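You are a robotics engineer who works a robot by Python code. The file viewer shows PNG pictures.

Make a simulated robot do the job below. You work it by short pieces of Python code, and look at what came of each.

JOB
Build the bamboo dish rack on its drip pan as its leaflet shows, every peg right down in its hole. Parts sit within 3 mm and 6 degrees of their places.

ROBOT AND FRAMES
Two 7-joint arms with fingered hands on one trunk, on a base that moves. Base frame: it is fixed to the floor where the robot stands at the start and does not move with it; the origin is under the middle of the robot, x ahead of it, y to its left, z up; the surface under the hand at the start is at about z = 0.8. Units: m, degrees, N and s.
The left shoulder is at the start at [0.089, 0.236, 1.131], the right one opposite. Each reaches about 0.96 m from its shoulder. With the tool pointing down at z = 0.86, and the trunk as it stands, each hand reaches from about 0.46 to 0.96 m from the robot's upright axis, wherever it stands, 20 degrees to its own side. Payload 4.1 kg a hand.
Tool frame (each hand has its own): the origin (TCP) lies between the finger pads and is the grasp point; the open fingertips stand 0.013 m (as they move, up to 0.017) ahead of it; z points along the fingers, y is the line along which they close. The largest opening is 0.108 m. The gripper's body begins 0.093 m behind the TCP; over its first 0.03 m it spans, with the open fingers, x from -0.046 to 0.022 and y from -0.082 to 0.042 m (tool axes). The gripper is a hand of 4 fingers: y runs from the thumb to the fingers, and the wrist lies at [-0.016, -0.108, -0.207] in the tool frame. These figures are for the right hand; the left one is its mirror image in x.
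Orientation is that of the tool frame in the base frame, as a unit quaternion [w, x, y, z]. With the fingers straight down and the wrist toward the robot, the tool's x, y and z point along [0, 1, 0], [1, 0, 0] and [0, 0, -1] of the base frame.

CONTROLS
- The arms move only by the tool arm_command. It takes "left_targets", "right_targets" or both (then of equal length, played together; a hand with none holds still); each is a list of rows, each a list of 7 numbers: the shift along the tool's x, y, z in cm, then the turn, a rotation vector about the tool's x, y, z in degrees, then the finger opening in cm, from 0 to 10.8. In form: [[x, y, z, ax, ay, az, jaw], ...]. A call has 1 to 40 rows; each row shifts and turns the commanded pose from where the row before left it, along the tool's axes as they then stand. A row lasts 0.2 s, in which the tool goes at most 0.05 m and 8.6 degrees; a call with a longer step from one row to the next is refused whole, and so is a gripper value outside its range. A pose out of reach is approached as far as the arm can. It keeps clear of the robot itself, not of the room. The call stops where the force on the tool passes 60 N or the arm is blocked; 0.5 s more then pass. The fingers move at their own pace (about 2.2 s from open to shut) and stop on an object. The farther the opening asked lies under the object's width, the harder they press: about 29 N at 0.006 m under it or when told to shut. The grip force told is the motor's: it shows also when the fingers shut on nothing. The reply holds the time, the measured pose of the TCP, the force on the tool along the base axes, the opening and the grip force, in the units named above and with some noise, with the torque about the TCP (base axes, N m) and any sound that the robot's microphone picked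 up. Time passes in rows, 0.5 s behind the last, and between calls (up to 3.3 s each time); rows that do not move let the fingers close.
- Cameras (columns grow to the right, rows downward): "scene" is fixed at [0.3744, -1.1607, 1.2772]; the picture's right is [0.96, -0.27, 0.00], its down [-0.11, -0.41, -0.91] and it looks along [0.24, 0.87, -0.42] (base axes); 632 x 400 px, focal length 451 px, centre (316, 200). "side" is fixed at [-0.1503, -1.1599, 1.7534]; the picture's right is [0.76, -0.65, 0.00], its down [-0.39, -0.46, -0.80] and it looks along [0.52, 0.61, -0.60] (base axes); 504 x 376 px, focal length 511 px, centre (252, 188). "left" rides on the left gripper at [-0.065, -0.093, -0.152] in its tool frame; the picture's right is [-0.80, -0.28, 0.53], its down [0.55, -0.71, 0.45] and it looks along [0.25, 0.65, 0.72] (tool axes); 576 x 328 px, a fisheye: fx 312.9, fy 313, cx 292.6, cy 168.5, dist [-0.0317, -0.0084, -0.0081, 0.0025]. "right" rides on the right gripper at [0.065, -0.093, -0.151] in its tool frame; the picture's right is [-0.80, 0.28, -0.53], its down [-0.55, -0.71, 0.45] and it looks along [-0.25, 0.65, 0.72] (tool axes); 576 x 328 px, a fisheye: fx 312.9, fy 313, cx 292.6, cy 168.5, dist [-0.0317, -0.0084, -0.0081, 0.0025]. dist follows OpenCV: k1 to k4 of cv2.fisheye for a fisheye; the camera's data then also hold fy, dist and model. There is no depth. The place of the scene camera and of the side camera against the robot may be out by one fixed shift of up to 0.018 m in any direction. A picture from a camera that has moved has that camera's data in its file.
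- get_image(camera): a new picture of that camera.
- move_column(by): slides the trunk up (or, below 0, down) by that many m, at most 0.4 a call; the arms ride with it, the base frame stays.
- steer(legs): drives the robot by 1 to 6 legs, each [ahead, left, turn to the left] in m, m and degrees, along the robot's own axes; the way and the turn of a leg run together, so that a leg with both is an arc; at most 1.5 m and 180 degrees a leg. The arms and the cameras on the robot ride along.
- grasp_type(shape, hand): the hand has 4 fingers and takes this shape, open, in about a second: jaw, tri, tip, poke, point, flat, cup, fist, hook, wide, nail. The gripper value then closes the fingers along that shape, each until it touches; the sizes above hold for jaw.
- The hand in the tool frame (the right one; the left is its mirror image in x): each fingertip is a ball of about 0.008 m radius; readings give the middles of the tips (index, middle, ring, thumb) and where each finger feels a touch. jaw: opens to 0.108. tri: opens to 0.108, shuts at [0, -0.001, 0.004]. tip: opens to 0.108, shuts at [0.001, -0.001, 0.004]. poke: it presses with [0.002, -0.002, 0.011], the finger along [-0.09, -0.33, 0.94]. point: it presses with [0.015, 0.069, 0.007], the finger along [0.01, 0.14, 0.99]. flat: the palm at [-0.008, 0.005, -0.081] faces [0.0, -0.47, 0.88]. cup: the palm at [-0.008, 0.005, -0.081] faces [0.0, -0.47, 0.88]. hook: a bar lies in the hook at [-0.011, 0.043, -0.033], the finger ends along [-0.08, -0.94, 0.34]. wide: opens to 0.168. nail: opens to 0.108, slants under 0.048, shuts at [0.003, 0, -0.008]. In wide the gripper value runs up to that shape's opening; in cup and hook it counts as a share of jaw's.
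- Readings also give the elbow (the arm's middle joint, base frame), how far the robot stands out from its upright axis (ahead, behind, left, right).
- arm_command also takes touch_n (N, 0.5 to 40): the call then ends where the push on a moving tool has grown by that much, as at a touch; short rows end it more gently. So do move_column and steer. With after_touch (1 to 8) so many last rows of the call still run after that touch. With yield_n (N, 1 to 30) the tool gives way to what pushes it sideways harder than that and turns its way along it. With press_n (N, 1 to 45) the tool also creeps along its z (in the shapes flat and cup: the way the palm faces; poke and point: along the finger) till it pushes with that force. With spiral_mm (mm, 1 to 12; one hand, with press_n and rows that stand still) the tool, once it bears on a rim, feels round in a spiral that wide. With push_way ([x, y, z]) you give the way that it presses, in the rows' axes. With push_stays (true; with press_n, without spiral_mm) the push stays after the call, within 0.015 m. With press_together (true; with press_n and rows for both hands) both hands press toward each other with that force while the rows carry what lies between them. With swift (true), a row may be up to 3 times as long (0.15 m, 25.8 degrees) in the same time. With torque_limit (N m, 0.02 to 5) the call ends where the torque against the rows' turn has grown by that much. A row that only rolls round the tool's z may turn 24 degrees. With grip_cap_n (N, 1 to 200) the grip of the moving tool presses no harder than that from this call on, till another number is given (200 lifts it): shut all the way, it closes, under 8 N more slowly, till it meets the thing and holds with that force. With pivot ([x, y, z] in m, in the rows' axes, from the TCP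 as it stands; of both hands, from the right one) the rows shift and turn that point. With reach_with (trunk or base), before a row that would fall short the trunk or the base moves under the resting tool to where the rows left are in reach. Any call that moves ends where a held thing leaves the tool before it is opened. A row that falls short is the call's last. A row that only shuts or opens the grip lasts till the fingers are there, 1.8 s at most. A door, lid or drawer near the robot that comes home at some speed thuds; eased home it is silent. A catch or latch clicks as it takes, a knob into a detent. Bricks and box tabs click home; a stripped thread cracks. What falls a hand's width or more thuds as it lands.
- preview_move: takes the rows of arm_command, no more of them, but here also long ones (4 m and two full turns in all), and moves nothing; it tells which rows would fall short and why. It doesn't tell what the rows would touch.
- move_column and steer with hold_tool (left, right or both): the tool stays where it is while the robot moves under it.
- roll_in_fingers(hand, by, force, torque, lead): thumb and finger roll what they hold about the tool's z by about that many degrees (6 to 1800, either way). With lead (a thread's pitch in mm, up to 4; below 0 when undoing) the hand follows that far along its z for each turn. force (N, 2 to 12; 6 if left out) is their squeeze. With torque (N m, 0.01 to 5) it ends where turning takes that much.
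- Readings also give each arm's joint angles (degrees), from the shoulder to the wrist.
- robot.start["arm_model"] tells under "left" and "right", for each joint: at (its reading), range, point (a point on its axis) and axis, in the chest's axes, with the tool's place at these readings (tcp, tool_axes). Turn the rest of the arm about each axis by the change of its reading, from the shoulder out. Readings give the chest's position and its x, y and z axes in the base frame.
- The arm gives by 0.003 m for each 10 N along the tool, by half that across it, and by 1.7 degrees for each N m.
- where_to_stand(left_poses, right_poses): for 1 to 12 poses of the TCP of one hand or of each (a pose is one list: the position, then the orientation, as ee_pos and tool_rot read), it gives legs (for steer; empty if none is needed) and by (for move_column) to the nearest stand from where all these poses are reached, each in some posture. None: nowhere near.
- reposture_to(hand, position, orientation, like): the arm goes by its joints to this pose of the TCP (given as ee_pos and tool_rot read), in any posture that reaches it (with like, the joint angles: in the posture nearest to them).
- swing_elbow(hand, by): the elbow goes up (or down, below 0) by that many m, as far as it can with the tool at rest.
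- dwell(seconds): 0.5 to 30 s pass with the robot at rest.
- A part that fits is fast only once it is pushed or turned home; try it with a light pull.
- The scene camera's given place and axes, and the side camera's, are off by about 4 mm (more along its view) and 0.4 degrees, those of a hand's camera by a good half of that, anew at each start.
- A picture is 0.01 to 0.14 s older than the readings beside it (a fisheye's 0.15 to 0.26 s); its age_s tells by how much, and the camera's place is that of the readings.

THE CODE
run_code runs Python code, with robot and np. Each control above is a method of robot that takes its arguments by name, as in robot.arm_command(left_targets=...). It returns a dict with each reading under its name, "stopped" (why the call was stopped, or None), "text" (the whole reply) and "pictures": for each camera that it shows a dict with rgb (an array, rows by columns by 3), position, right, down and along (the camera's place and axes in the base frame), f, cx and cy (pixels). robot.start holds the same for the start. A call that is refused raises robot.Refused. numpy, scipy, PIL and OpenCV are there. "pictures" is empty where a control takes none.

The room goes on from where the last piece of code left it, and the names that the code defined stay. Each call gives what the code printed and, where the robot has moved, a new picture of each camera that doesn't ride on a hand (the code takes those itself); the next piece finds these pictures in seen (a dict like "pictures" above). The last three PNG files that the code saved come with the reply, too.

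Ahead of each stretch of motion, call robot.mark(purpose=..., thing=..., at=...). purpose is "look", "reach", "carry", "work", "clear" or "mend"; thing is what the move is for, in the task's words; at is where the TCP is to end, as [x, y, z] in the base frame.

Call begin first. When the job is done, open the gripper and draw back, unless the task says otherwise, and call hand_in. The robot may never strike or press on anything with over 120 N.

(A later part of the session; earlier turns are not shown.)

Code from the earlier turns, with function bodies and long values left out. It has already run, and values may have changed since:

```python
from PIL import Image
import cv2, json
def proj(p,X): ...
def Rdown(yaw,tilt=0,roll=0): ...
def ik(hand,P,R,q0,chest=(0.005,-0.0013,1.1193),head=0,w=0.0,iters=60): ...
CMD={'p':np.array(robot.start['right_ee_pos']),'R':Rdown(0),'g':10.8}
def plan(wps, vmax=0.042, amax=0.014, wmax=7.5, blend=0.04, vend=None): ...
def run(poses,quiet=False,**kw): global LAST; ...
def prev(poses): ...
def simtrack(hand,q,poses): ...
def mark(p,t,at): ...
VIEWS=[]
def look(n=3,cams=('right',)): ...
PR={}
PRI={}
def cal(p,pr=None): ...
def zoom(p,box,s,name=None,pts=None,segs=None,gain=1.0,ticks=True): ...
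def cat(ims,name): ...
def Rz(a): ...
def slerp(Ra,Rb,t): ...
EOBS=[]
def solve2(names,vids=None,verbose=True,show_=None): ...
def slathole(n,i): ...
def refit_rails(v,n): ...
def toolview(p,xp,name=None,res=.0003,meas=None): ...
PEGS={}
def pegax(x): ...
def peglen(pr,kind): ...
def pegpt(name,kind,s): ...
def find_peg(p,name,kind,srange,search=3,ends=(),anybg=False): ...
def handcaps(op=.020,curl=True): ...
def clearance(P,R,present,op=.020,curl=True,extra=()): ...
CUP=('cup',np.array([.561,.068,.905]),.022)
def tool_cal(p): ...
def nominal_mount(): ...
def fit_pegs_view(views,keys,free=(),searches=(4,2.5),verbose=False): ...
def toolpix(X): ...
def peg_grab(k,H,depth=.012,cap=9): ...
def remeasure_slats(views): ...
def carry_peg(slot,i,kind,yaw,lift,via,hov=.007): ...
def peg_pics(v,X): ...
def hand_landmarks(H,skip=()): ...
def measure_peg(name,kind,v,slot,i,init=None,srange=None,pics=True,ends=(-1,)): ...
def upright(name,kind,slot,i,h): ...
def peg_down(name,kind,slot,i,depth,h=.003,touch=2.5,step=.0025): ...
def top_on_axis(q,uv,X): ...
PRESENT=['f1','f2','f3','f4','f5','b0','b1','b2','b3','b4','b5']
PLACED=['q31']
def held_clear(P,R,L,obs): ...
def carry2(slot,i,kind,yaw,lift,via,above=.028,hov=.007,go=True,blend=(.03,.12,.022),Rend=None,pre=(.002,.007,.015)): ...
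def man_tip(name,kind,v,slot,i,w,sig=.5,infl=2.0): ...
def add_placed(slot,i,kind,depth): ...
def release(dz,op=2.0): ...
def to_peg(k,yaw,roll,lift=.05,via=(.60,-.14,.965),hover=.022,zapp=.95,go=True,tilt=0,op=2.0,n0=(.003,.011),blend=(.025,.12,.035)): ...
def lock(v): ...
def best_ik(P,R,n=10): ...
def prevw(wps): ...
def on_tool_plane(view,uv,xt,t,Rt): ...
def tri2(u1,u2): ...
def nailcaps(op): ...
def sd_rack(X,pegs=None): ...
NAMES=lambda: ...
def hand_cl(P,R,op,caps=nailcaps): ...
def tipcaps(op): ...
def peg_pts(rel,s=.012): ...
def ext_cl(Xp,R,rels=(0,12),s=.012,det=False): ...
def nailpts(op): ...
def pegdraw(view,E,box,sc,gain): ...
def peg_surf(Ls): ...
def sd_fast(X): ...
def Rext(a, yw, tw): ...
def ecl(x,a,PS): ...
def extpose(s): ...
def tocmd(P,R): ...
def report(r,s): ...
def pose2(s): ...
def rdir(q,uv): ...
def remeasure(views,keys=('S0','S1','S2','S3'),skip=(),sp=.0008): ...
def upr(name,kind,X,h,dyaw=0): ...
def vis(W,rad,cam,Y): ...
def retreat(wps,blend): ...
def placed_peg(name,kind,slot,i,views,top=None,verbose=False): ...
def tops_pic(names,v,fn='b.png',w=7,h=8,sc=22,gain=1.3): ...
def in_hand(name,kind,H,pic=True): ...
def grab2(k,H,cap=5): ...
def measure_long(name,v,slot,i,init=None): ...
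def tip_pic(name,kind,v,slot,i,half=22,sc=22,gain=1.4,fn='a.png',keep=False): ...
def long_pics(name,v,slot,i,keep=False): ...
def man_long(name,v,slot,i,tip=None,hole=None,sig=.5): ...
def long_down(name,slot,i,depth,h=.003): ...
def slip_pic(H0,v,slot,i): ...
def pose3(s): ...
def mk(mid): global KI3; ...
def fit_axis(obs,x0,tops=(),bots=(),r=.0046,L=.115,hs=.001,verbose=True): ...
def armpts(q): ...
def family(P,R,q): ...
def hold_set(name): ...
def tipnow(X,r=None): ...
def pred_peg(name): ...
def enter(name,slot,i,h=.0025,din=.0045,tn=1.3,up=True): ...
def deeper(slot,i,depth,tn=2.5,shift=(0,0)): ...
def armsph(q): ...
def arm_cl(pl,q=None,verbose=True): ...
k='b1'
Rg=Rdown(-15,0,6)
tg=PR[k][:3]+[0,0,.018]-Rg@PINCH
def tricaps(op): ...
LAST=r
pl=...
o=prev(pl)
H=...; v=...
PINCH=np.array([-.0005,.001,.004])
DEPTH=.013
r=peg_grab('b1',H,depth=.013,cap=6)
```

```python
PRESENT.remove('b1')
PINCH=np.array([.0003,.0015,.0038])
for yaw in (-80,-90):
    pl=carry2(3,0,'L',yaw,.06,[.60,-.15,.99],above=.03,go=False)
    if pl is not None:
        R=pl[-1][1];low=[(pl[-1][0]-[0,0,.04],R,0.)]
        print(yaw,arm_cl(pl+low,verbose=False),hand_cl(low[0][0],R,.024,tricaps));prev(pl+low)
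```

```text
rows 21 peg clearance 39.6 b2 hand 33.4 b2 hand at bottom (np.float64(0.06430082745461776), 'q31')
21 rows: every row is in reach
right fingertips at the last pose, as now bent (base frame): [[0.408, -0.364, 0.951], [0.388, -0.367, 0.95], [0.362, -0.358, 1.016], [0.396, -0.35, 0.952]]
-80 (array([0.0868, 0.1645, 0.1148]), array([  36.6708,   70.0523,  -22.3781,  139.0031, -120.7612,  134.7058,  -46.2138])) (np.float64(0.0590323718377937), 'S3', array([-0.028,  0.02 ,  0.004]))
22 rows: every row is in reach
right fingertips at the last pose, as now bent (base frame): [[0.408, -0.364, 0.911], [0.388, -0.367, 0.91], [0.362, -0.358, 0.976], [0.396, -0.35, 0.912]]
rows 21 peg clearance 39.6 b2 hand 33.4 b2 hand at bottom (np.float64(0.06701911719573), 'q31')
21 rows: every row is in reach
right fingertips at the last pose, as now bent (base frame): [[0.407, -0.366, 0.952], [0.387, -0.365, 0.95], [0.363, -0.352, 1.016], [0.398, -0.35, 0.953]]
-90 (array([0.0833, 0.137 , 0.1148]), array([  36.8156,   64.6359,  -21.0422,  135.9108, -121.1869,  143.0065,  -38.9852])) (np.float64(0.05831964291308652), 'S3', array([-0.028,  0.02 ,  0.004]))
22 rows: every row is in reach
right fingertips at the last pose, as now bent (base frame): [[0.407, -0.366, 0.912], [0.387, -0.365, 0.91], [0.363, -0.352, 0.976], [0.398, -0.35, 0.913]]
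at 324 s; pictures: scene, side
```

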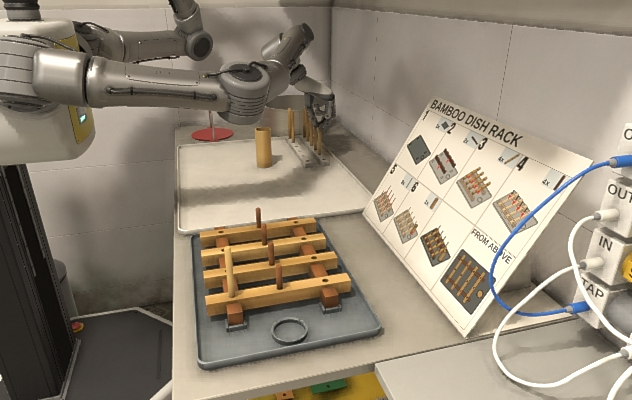

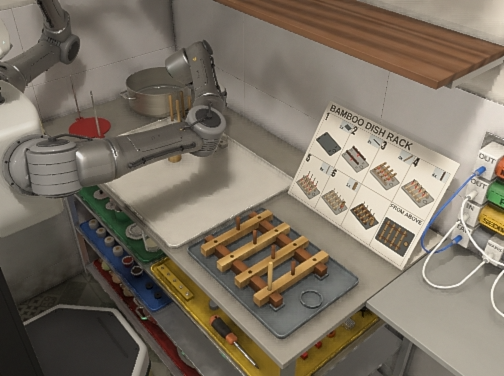

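```python
R0=CMD['R'];y0=np.degrees(np.arctan2(R0[1,1],R0[0,1]))
for slot in (3,2,1):
  X=slathole('S%d'%slot,0)(PR)
  for yaw in (-50,-60,-70,-80,-90,-100):
    R=Rz(yaw-y0)@R0;out=[]
    for dz in(.109,.075):
        q,err,mg,el=ik('right',X+[0,0,dz]-R@PINCH,R,[50,75,-40,135,-130,105,-60],chest=LAST['chest position'],iters=150);out.append((np.round(q),round(err,4),round(mg,1)))
    print(slot,yaw,out,np.round(el,2))
```

```text
3 -50 [(array([  63.,  100.,  -54.,  144., -112.,   93.,  -65.]), np.float64(0.0055), np.float64(0.0)), (array([  61.,   98.,  -58.,  144., -118.,   91.,  -62.]), np.float64(0.0129), np.float64(0.0))] [ 0.18 -0.6   1.22]
3 -60 [(array([ 100.,   96.,  -95.,  144., -111.,   94.,  -51.]), np.float64(0.0), np.float64(0.2)), (array([  95.,   93.,  -97.,  144., -116.,   92.,  -46.]), np.float64(0.0029), np.float64(0.0))] [ 0.21 -0.58  1.26]
3 -70 [(array([ 108.,   91., -105.,  141., -107.,   96.,  -39.]), np.float64(0.0), np.float64(2.6)), (array([ 102.,   88., -105.,  142., -112.,   94.,  -35.]), np.float64(0.0), np.float64(2.1))] [ 0.24 -0.56  1.27]
3 -80 [(array([ 111.,   87., -110.,  139., -103.,   98.,  -29.]), np.float64(0.0), np.float64(5.5)), (array([ 105.,   84., -110.,  139., -107.,   96.,  -25.]), np.float64(0.0), np.float64(5.2))] [ 0.27 -0.54  1.28]
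3 -90 [(array([ 112.,   83., -113.,  135.,  -98.,   99.,  -20.]), np.float64(0.0), np.float64(8.8)), (array([ 106.,   81., -112.,  135., -102.,   97.,  -17.]), np.float64(0.0), np.float64(8.6))] [ 0.28 -0.53  1.29]
3 -100 [(array([ 113.,   81., -115.,  132.,  -92.,   99.,  -13.]), np.float64(0.0), np.float64(12.3)), (array([ 107.,   79., -114.,  132.,  -96.,   97.,   -9.]), np.float64(0.0), np.float64(12.2))] [ 0.29 -0.52  1.29]
2 -50 [(array([  15.,  122.,  -19.,  137., -110.,   65.,  -73.]), np.float64(0.0), np.float64(6.6)), (array([  -1.,  119.,   -7.,  138., -116.,   66.,  -68.]), np.float64(0.0), np.float64(6.4))] [ 0.1  -0.57  1.3 ]
2 -60 [(array([  -2.,  117.,    2.,  136., -109.,   78.,  -64.]), np.float64(0.0), np.float64(8.1)), (array([  20.,  105.,  -20.,  138., -117.,   87.,  -65.]), np.float64(0.0), np.float64(5.6))] [ 0.11 -0.6   1.22]
2 -70 [(array([  57.,  105.,  -51.,  138., -110.,   96.,  -58.]), np.float64(0.0), np.float64(6.2)), (array([  58.,  103.,  -60.,  139., -116.,   93.,  -54.]), np.float64(0.0), np.float64(5.4))] [ 0.14 -0.6   1.23]
2 -80 [(array([  94.,  102.,  -92.,  136., -109.,   98.,  -46.]), np.float64(0.0), np.float64(7.7)), (array([  89.,   99.,  -93.,  137., -113.,   96.,  -42.]), np.float64(0.0), np.float64(7.3))] [ 0.18 -0.59  1.25]
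2 -90 [(array([ 103.,   98., -103.,  133., -105.,  101.,  -36.]), np.float64(0.0), np.float64(10.7)), (array([  97.,   96., -103.,  134., -109.,   98.,  -32.]), np.float64(0.0), np.float64(10.4))] [ 0.2  -0.58  1.26]
2 -100 [(array([ 106.,   94., -109.,  130., -100.,  102.,  -27.]), np.float64(0.0), np.float64(12.7)), (array([ 100.,   92., -108.,  130., -104.,  100.,  -24.]), np.float64(0.0), np.float64(13.8))] [ 0.22 -0.57  1.27]
1 -50 [(array([  43.,  126.,  -54.,  131., -110.,   56.,  -87.]), np.float64(0.0), np.float64(13.0)), (array([  31.,  123.,  -47.,  132., -116.,   53.,  -79.]), np.float64(0.0), np.float64(12.5))] [ 0.06 -0.57  1.31]
1 -60 [(array([  32.,  124.,  -41.,  131., -110.,   64.,  -75.]), np.float64(0.0), np.float64(13.1)), (array([  19.,  122.,  -33.,  131., -115.,   62.,  -69.]), np.float64(0.0), np.float64(12.7))] [ 0.08 -0.57  1.31]
1 -70 [(array([  17.,  122.,  -25.,  130., -108.,   72.,  -65.]), np.float64(0.0), np.float64(14.4)), (array([   5.,  119.,  -17.,  130., -113.,   71.,  -61.]), np.float64(0.0), np.float64(14.2))] [ 0.1  -0.57  1.3 ]
1 -80 [(array([  -1.,  122.,   -7.,  127., -105.,   78.,  -56.]), np.float64(0.0), np.float64(17.0)), (array([  22.,  109.,  -27.,  129., -113.,   88.,  -56.]), np.float64(0.0), np.float64(14.7))] [ 0.11 -0.6   1.25]
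1 -90 [(array([  52.,  108.,  -52.,  128., -108.,   98.,  -51.]), np.float64(0.0), np.float64(16.2)), (array([  58.,  106.,  -63.,  128., -112.,   95.,  -48.]), np.float64(0.0), np.float64(15.5))] [ 0.13 -0.6   1.24]
1 -100 [(array([  86.,  105.,  -88.,  126., -107.,  102.,  -42.]), np.float64(0.0), np.float64(13.0)), (array([  83.,  103.,  -90.,  126., -109.,   98.,  -38.]), np.float64(0.0), np.float64(16.5))] [ 0.15 -0.6   1.24]
at 324 s; pictures: none, as the robot has not moved
```

```python
v=carry2(3,0,'L',-86,.06,[.60,-.15,.99],above=.03,hov=.008)
if isinstance(v,dict):
    e=measure_long('p30a',v,3,0)
    Image.fromarray(cv2.resize(np.asarray(v['right']['rgb']).astype(np.uint8),None,fx=2,fy=2,interpolation=cv2.INTER_CUBIC)).save('c.png')
```

```text
rows 21 peg clearance 39.6 b2 hand 33.4 b2 hand at bottom (np.float64(0.065932772678433), 'q31')
21 rows: every row is in reach
right fingertips at the last pose, as now bent (base frame): [[0.407, -0.365, 0.953], [0.387, -0.366, 0.951], [0.362, -0.355, 1.017], [0.397, -0.35, 0.954]]
t 330.2 stopped: None | ee_pos=[0.3961, -0.3601, 0.9553] contact_force=[-0.6, -0.5, -0.4] wrist_torque=[0.02, 0.0, -0.01] gripper_width=0.0001 finger_force=5.7 joint angles=[100.0, 85.8, -95.8, 137.8, -99.5, 105.2, -23.9] elbow=[0.2594, -0.555, 1.2694]
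    ["right joints allow a turn about the tool's z of: [240.0, -20.0]", 'stops so far: 1, the hardest at 78 N']
    err mm [-2.4  0.3 -1.4] deg [-0.22  0.03  0.23]
[[0.0104, 0.0043, 0.0038], [-0.0098, 0.0034, 0.003], [-0.0266, -0.0038, -0.0713], [0.002, -0.0052, 0.0023]] [[0.0047, 0.0075, 0.001], [-0.0036, 0.0057, 0.0014], None, [0.0016, 0.0024, 0.0021]]
chi2 39.6 n 85
   p30a [ 0.398  -0.363   0.972  -1.9254  2.5194] +- [0.0005 0.0011 0.0027 0.3924 0.8814]
   landmarks 4 edges [('right', 21), ('scene', 40), ('side', 16)] tip-hole mm [ 2.5 -6.2 14.2] lean [-1.9  2.5]
   tip centre in picture [503. 495.] hole [385. 736.]
at 330 s; pictures: scene, side, b.png, a.png, c.png
```

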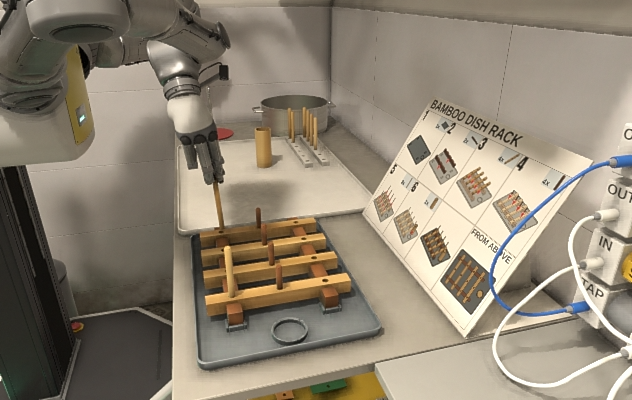

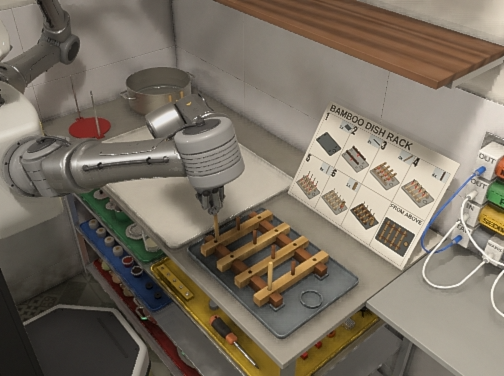

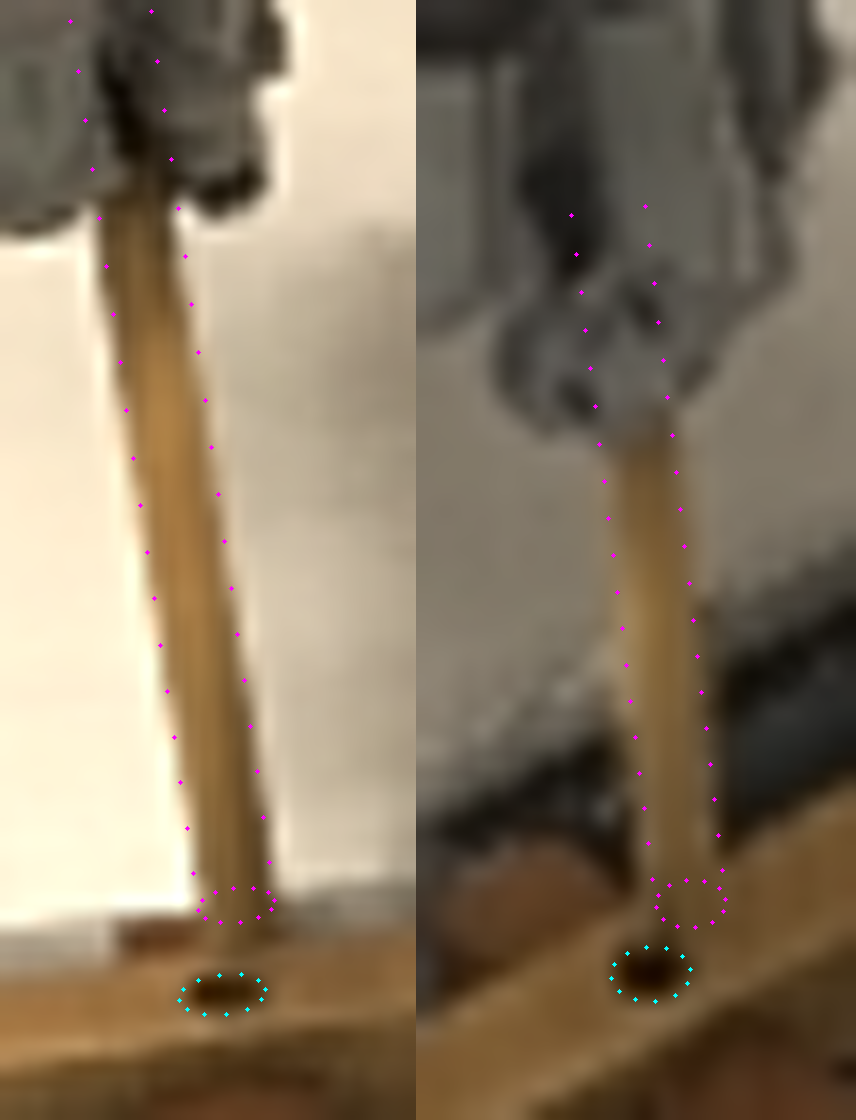

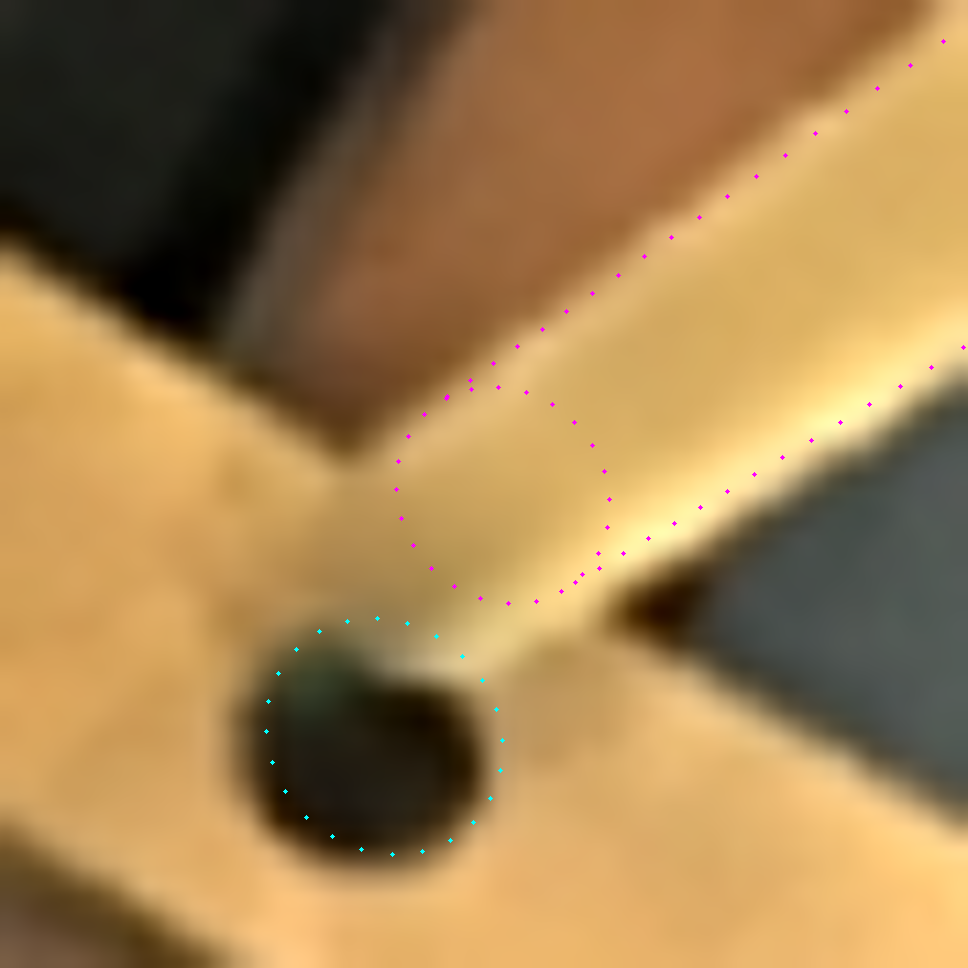

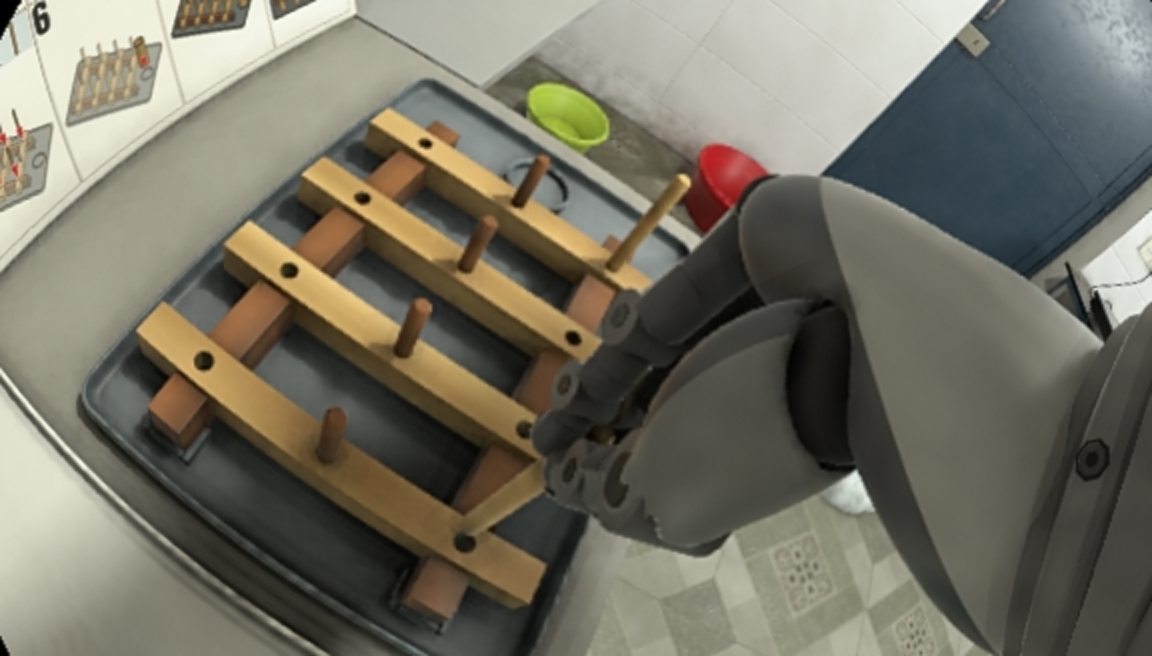

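```python
man_long('p30a',v,3,0,tip=(398,572),hole=(362,750))
print(PR['p30a'])
t,Rt=tool_cal(v['right']);print('peg top in tool',np.round(Rt.T@(PR['p30a'][:3]-t),4),'axis',np.round(Rt.T@pegax(PR['p30a']),3))
```

```text
chi2 49.5 n 89
   p30a [ 0.3978 -0.3638  0.9662 -2.5013  1.0442] +- [0.0005 0.001  0.0021 0.3426 0.7556]
   v219 [ 0.0019 -0.0007 -0.     -0.0648 -0.0042  0.0604] +- [0.0004 0.0004 0.0005 0.0692 0.0709 0.0677]
   tip-hole mm [ 3.5 -4.1  8.3] lean [-2.5  1. ]
   tip centre in picture [406. 563.] hole [371. 738.]
[ 0.3978 -0.3638  0.9662 -2.5013  1.0442]
peg top in tool [ 0.0015  0.0034 -0.009 ] axis [ 0.061 -0.016 -0.998]
at 330 s; pictures: b.png, a.png
```

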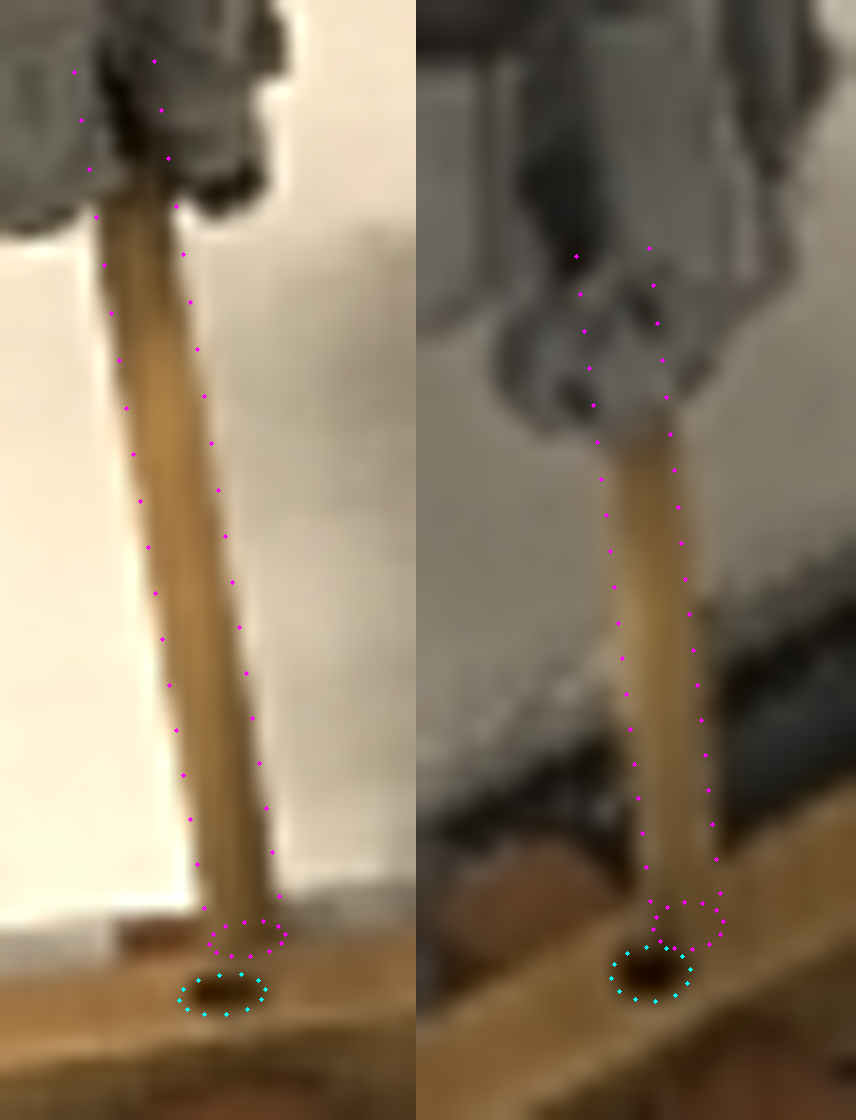

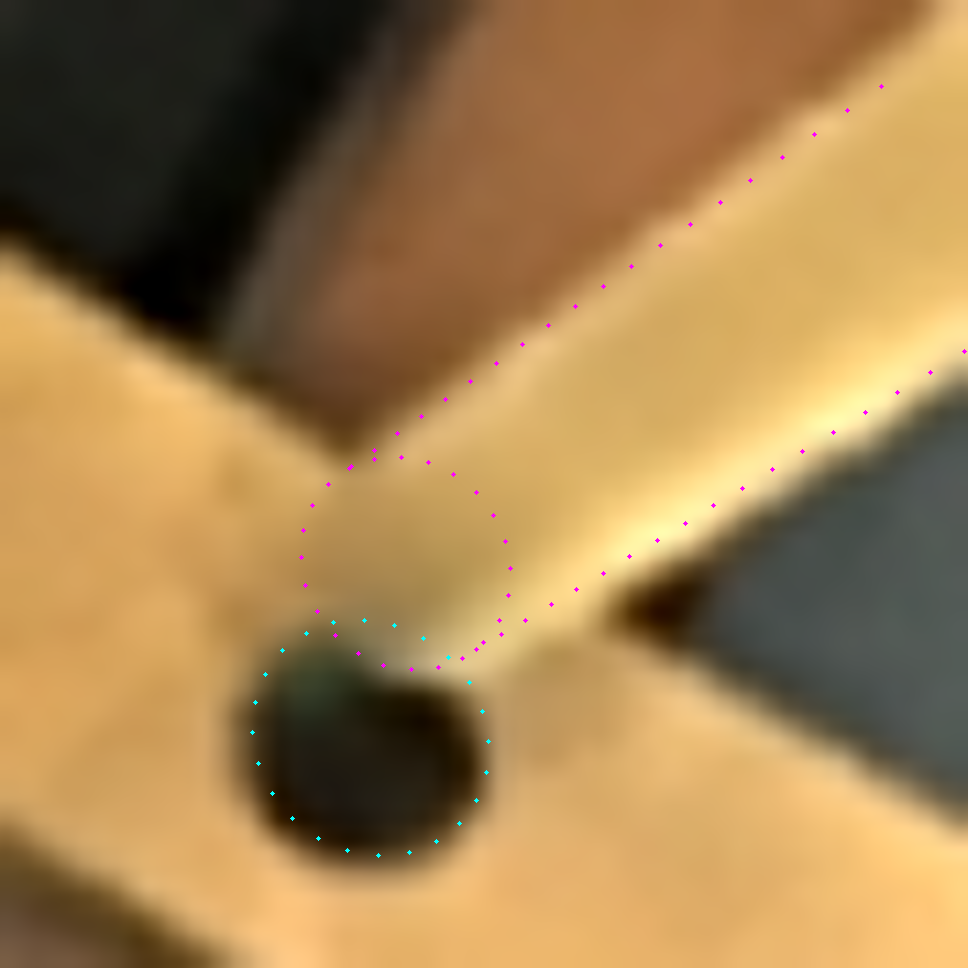

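```python
def lineup(name,slot,i,h=.003,up=True,off=(0,0)):
    X=slathole('S%d'%slot,i)(PR);hold_set(name);p0,R0=CMD['p'].copy(),CMD['R'];gg=CMD['g']
    P,R=upright(name,'L',slot,i,h) if up else (p0+X+[0,0,h]-pegpt(name,'L',None)(PR),R0)
    P=P+np.r_[off,0]
    mark('carry','long light peg to its hole',P)
    r=run([(p0+(P-p0)*[a,a,b],slerp(R0,R,a),gg) for a,b in((.45,.25),(.9,.6),(1,.9),(1,1),(1,1))],quiet=True);e=tipnow(X);print('   lined up, tip-hole by the arm mm',np.round(e*1000,1),r['stopped'],r['right_contact_force'],r['right_fingertips'],r.get('right_touch'))
    return look(4,('right','scene','side'))
def remeas(name,v,slot,i):
    H=v['right'];x=pred_peg(name);PRI[name]=(x.copy(),np.array([.0012,.0012,.001,1.2,1.2]))
    n=hand_landmarks(H,[(slot,i)])
    if n>=2: solve2([],[H['id']],False)
    ids=[p['id'] for p in v.values()];X=slathole('S%d'%slot,i)(PR)
    for k,s in enumerate((3,2.2,2)):
        EOBS[:]=[o for o in EOBS if o['tag']!=name]
        for c,p in v.items():
            o=find_peg(p,name,'L',(.02 if c=='right' else DEPTH+.012,.108),s if c=='right' else max(1.3,s*.55),ends=(),anybg=False)
            if o is not None: EOBS.append(o)
        solve2([name],ids,k==2,show_=[name])
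    B=pegpt(name,'L',None)(PR);print('   landmarks',n,'edges',[(VIEWS[o['vid']]['cam'],len(o['uv'])) for o in EOBS if o['tag']==name],'tip-hole mm',np.round((B-X)*1000,1),'lean',np.round(PR[name][3:],1))
    long_pics(name,v,slot,i);return B-X
v=lineup('p30a',3,0,h=.0035,off=(.0003,0));e=remeas('p30b',v,3,0)
```

```text
lined up, tip-hole by the arm mm [0.4 0.1 4.1] None [-0.3, 0.4, 0.0] [[0.0104, 0.0043, 0.0038], [-0.0098, 0.0034, 0.003], [-0.0266, -0.0038, -0.0713], [0.002, -0.0052, 0.0023]] [[0.0052, 0.0072, 0.0012], [-0.0041, 0.006, 0.0009], None, [0.0016, 0.0017, 0.0011]]
chi2 38.1 n 77
   p30b [ 0.399  -0.3633  0.9626  0.2889 -0.3339] +- [0.0004 0.0008 0.001  0.3551 0.6945]
   landmarks 5 edges [('right', 16), ('scene', 37), ('side', 14)] tip-hole mm [-0.9 -0.8  4.6] lean [ 0.3 -0.3]
   tip centre in picture [498. 482.] hole [428. 516.]
at 331 s; pictures: scene, side, b.png, a.png
```

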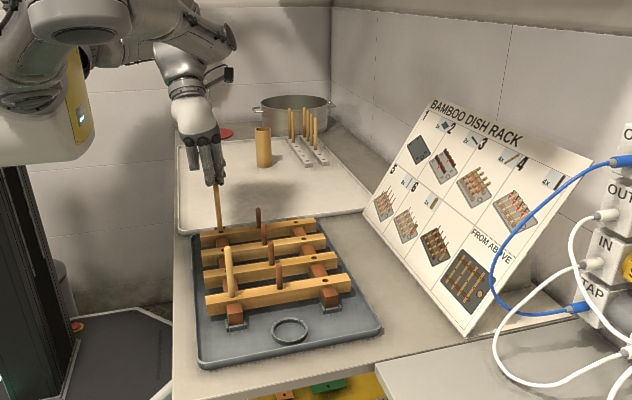

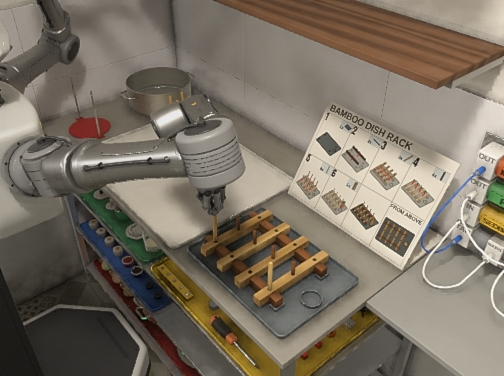

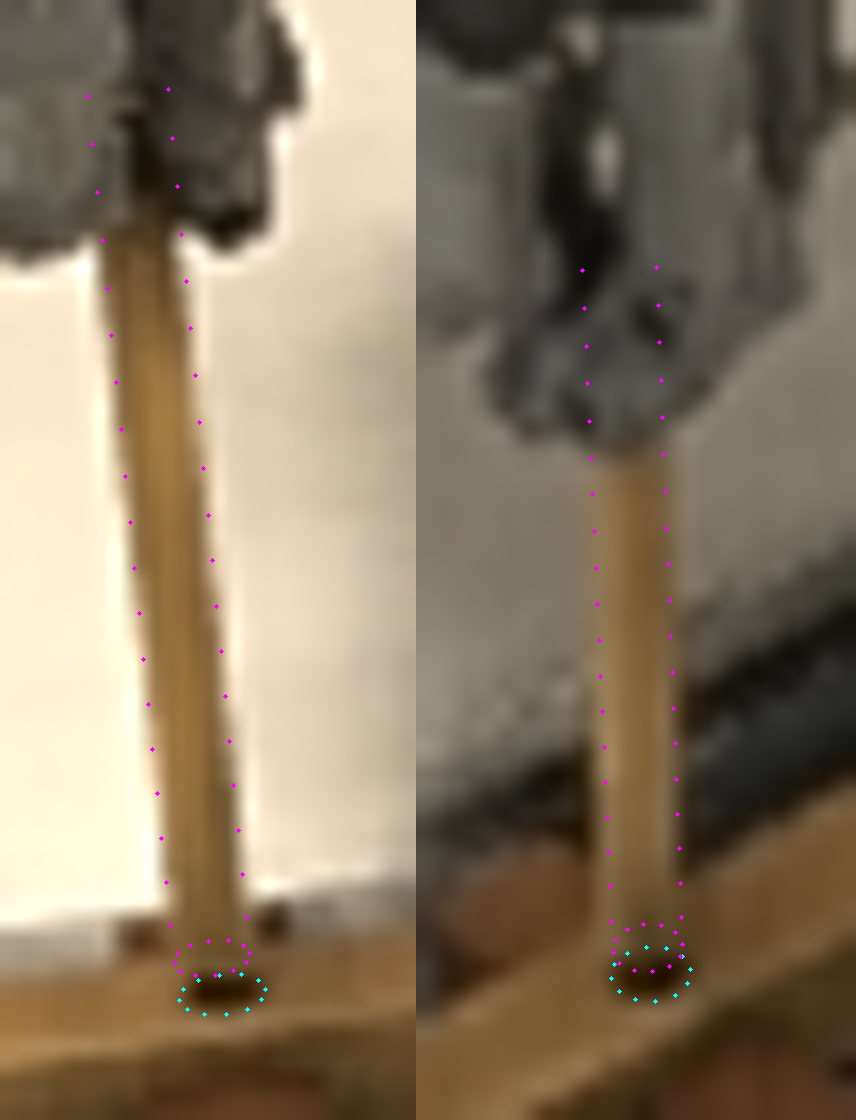

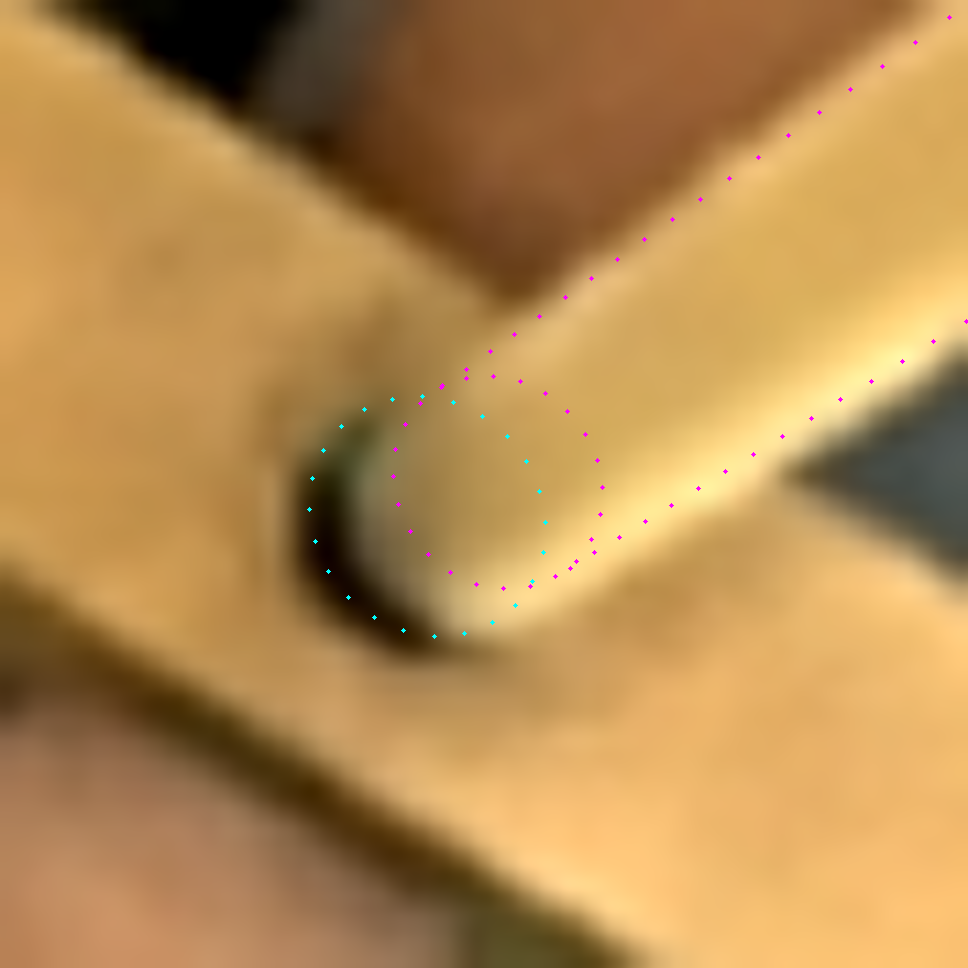

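```python
man_long('p30b',v,3,0,tip=(458,519),hole=(415,529))
def sink(name,slot,i,din=.0045,tn=1.3,off=(0,0)):
    X=slathole('S%d'%slot,i)(PR);hold_set(name);e=tipnow(X);p0,R=CMD['p'].copy(),CMD['R'];gg=CMD['g'];hh=e[2];c=np.r_[np.array(off)-e[:2],0]
    mark('work','long light peg down into its hole',p0+c-[0,0,hh+din])
    dzs=np.r_[.0002,.0005,np.arange(.0012,hh+din,.0008),hh+din]
    r=run([(p0+c*min(1,.7+.3*j)-[0,0,dz],R,gg) for j,dz in enumerate(dzs)],quiet=True,touch_n=tn);e=tipnow(X);print('   tip-hole mm',np.round(e*1000,1),r['stopped'],r['right_contact_force'],r['right_fingertips'],r.get('right_touch'))
    if r['stopped']: CMD['p'][2]=p0[2]-(hh-e[2])
    return e
def check_in(name,slot,i):
    v=look(3,('right','scene','side'));pred_peg(name);H=v['right'];n=hand_landmarks(H,[(slot,i)])
    if n>=2: solve2([],[H['id']],False)
    long_pics(name,v,slot,i);return v
e=pegpt('p30b','L',None)(PR)-slathole('S3',0)(PR)
if np.linalg.norm(e[:2])<.0022:
    e=sink('p30b',3,0);v=check_in('p30c',3,0)
```

```text
chi2 42.0 n 81
   p30b [ 0.399  -0.3636  0.9621  0.0326 -1.22  ] +- [0.0004 0.0008 0.0009 0.3002 0.5214]
   v222 [ 0.0009  0.0004 -0.0007 -0.0215  0.0136  0.0659] +- [0.0004 0.0004 0.0005 0.0685 0.0711 0.0631]
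   tip-hole mm [-0.4  0.7  4.1] lean [ 0.  -1.2]
   tip centre in picture [463. 511.] hole [421. 518.]
   tip-hole mm [-0.3  1.2 -3.7] None [0.2, -0.1, -0.2] [[0.0104, 0.0043, 0.0038], [-0.0098, 0.0034, 0.003], [-0.0266, -0.0038, -0.0713], [0.002, -0.0052, 0.0023]] [[0.0054, 0.0067, 0.0], [-0.0042, 0.006, 0.001], None, [0.0007, 0.0018, 0.0012]]
   tip centre in picture [496. 494.] hole [522. 453.]
at 334 s; pictures: scene, side, b.png, a.png
```

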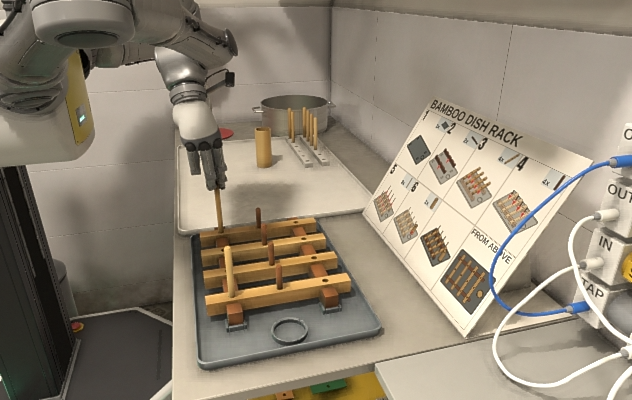

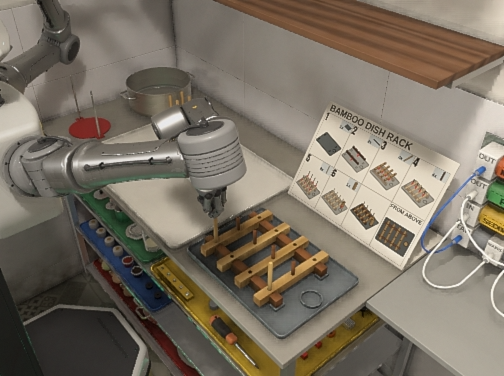

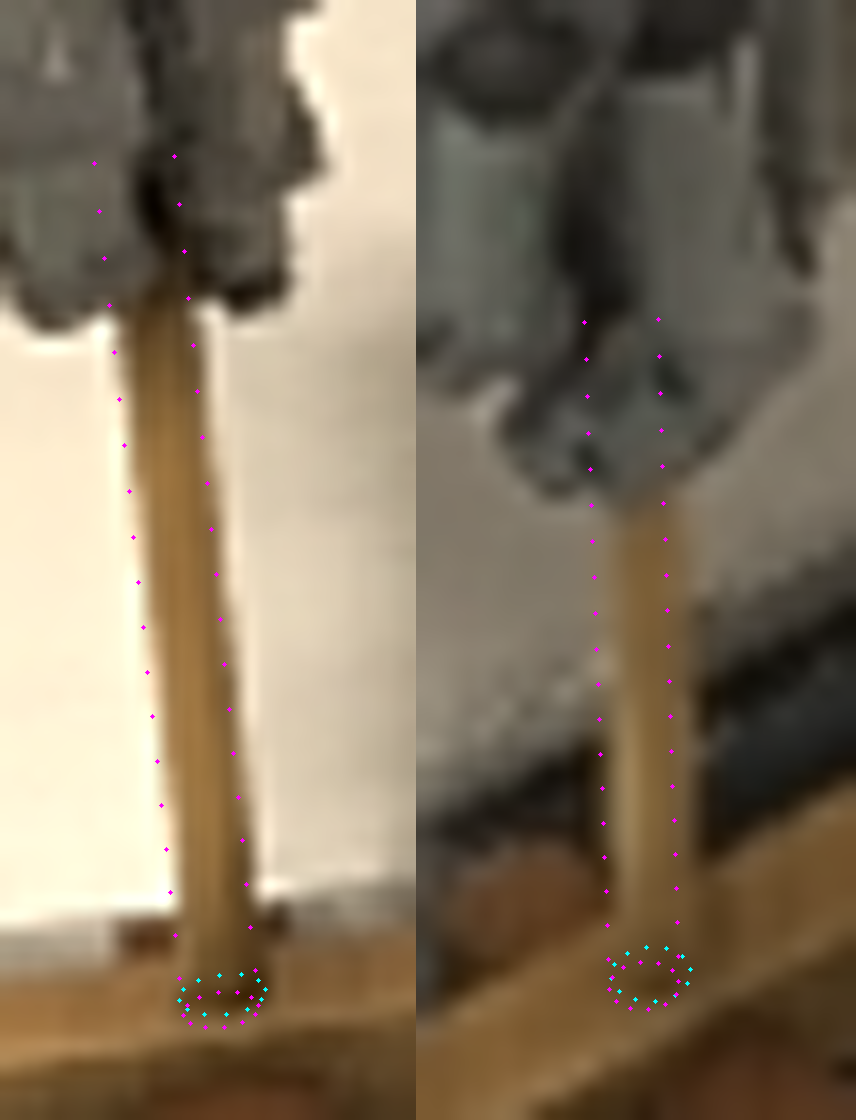

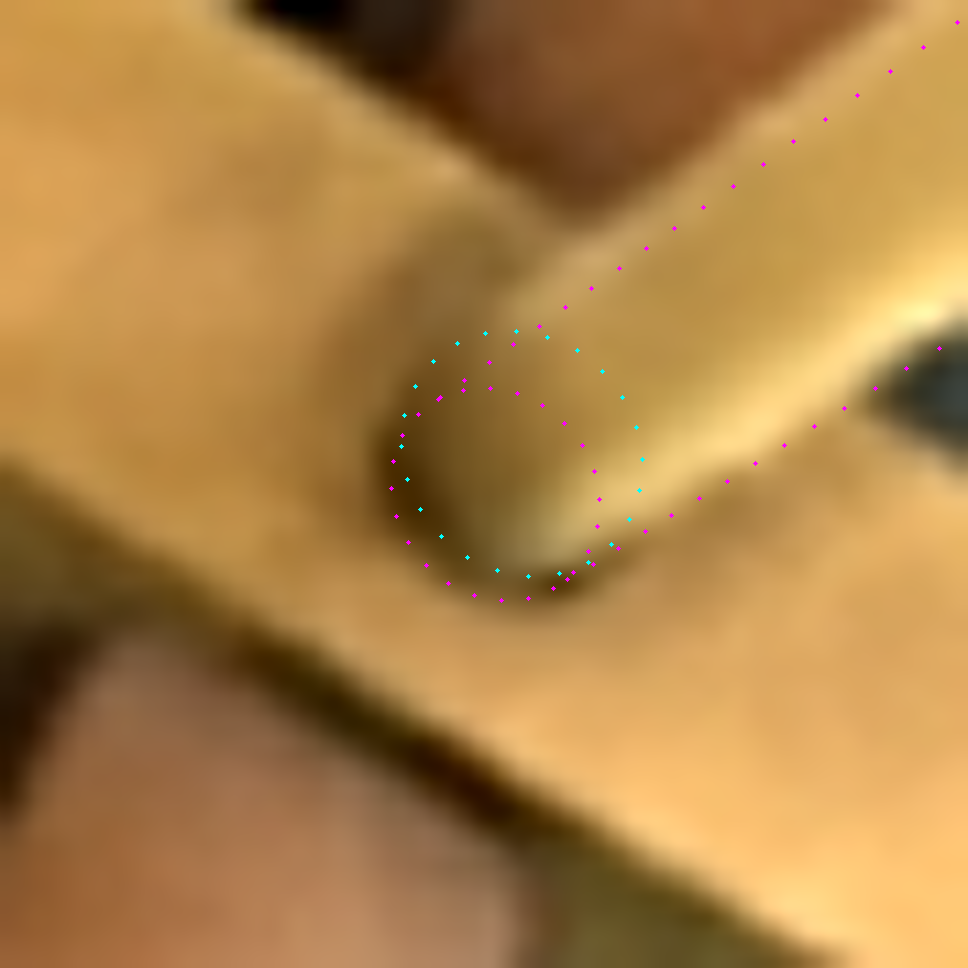

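```python
e=deeper(3,0,.034,tn=2.5)
v=look(3,('right','scene','side'));x=pred_peg('p30c');print(x);PEGS['p30c']=(0,0,'L')
X=slathole('S3',0)(PR);u=proj(cal(v['scene']),X).astype(int);u2=proj(cal(v['side']),X).astype(int)
cat([zoom(v['scene'],(u[0]-30,u[1]-65,u[0]+30,u[1]+20),9),zoom(v['side'],(u2[0]-30,u2[1]-65,u2[0]+30,u2[1]+20),9)],'b.png')
Image.fromarray(zoom(v['right'],(220,180,340,300),7,gain=1.5)).save('a.png')
```

```text
tip-hole mm [  0.9   1.2 -28.6] stopped in row 9 (right hand): the force on the tool changed by as much as was asked; the commanded pose now lies on the row's line, as far along as the tool got [0.1, -0.1, 0.3] [[0.0104, 0.0043, 0.0038], [-0.0098, 0.0034, 0.003], [-0.0266, -0.0038, -0.0713], [0.0017, -0.0047, 0.0016]] [[0.0047, 0.0078, -0.0034], [-0.005, 0.0082, -0.0006], None, [-0.0001, 0.0017, 0.0015]]
[ 0.4003 -0.3631  0.9294  0.0326 -1.22  ]
at 336 s; pictures: scene, side, b.png, a.png
```

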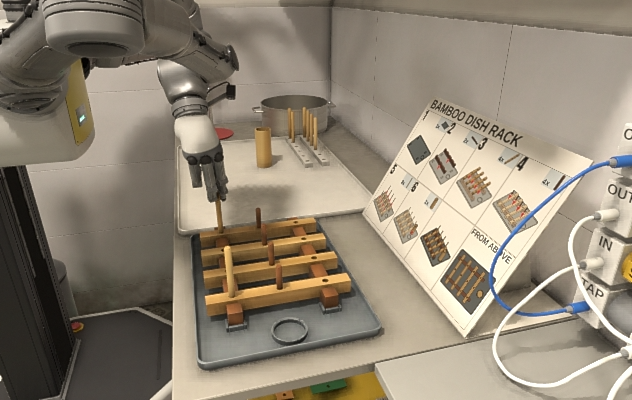

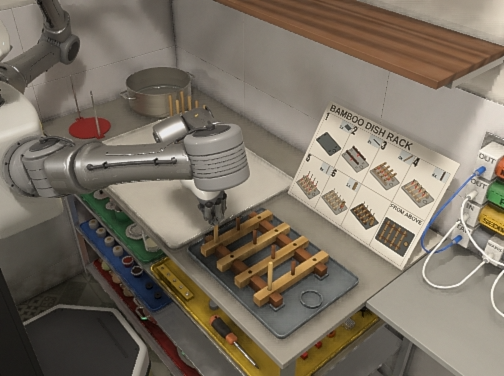

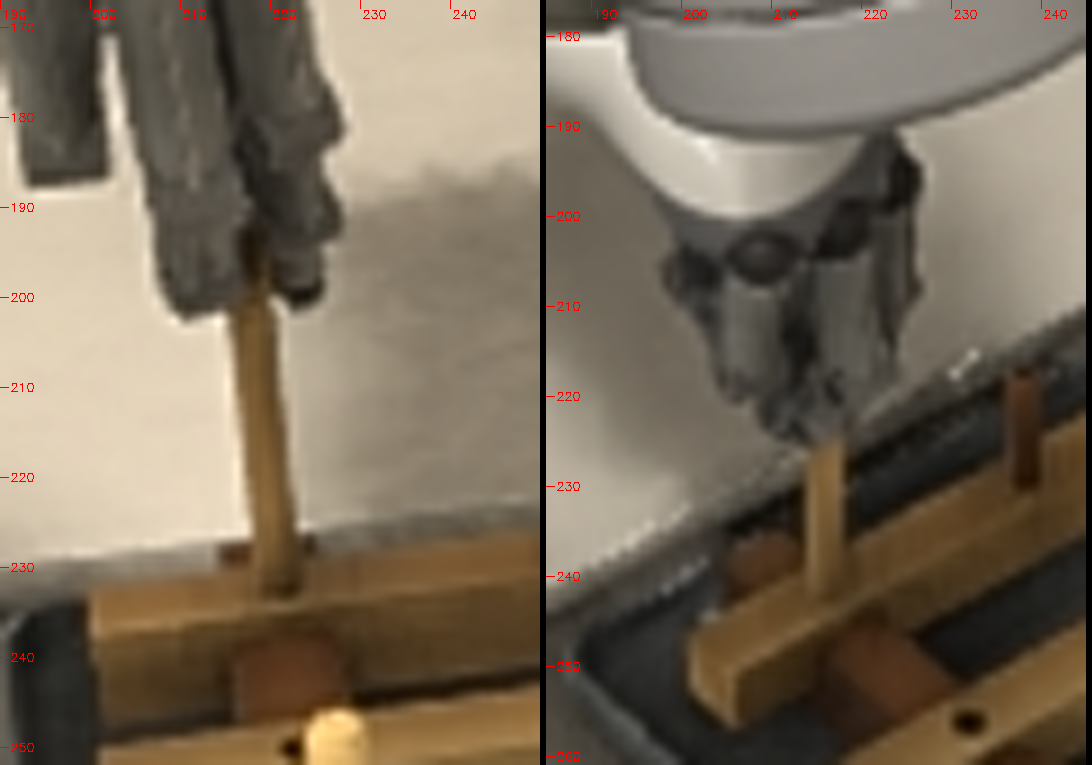

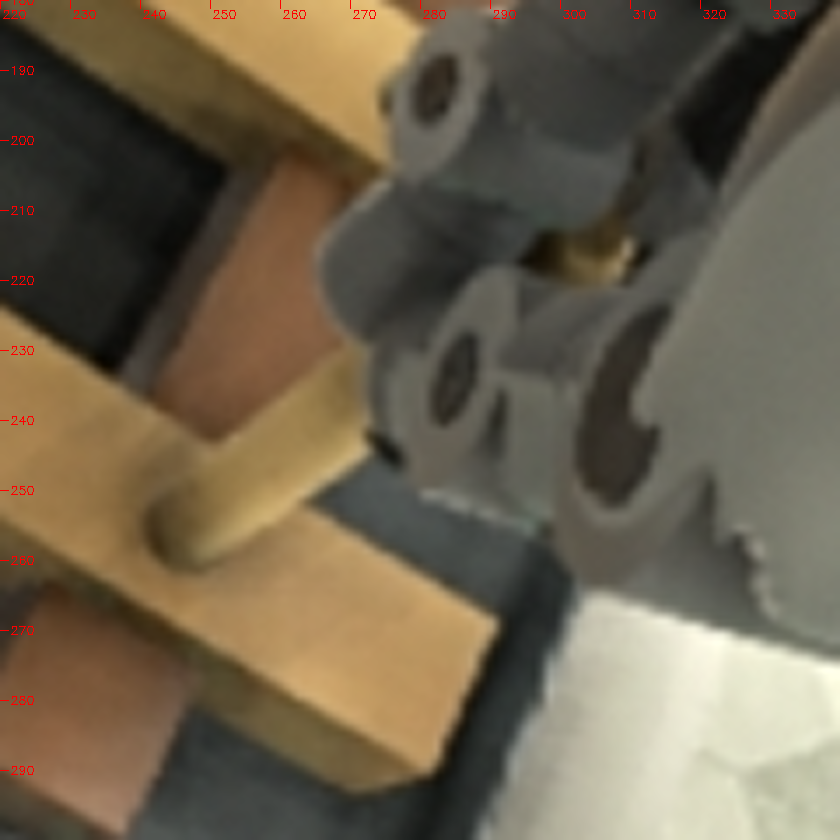

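```python
p0,R=CMD['p'].copy(),CMD['R']
mark('work','long light peg down into its hole',p0-[0,0,.003])
r=run([(p0-[0,0,.0015],R,0.),(p0-[0,0,.003],R,0.)],quiet=True);print(r['stopped'],r['right_contact_force'],r['right_ee_pos'],r['right_fingertips'],r.get('right_touch'))
mark('clear','long light peg in its hole',p0-[0,0,.008])
r=run([(p0-[0,0,.0055],R,.4),(p0-[0,0,.008],R,.8)],quiet=True);print(r['stopped'],r['right_contact_force'],r['right_ee_pos'],r['right_gripper_width'],r['right_fingertips'],r.get('right_touch'))
print([l for l in r['text'].split('\n') if 'sound' in l or 'heard' in l])
v=look(3,('right','scene','side'))
cat([zoom(v['scene'],(u[0]-30,u[1]-65,u[0]+30,u[1]+20),9),zoom(v['side'],(u2[0]-30,u2[1]-65,u2[0]+30,u2[1]+20),9)],'b.png')
Image.fromarray(zoom(v['right'],(220,180,340,300),7,gain=1.5)).save('a.png')
```

```text
None [-0.8, 0.6, 3.0] [0.3979, -0.3569, 0.9181] [[0.0104, 0.0043, 0.0038], [-0.0104, 0.0021, 0.0025], [-0.0266, -0.0038, -0.0713], [0.0017, -0.0047, 0.0016]] [[0.0055, 0.0084, -0.0021], [-0.0046, 0.007, 0.0003], None, [-0.0003, 0.0022, 0.0027]]
None [-0.4, 3.9, 2.3] [0.399, -0.3557, 0.9127] 0.0079 [[0.0096, 0.0119, 0.0041], [-0.0102, 0.0084, 0.0033], [-0.0267, -0.0062, -0.0607], [-0.0002, -0.0124, 0.0026]] [[0.0054, 0.013, 0.0029], [-0.0038, 0.0128, 0.0005], None, None]
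[]
at 338 s; pictures: scene, side, b.png, a.png
```

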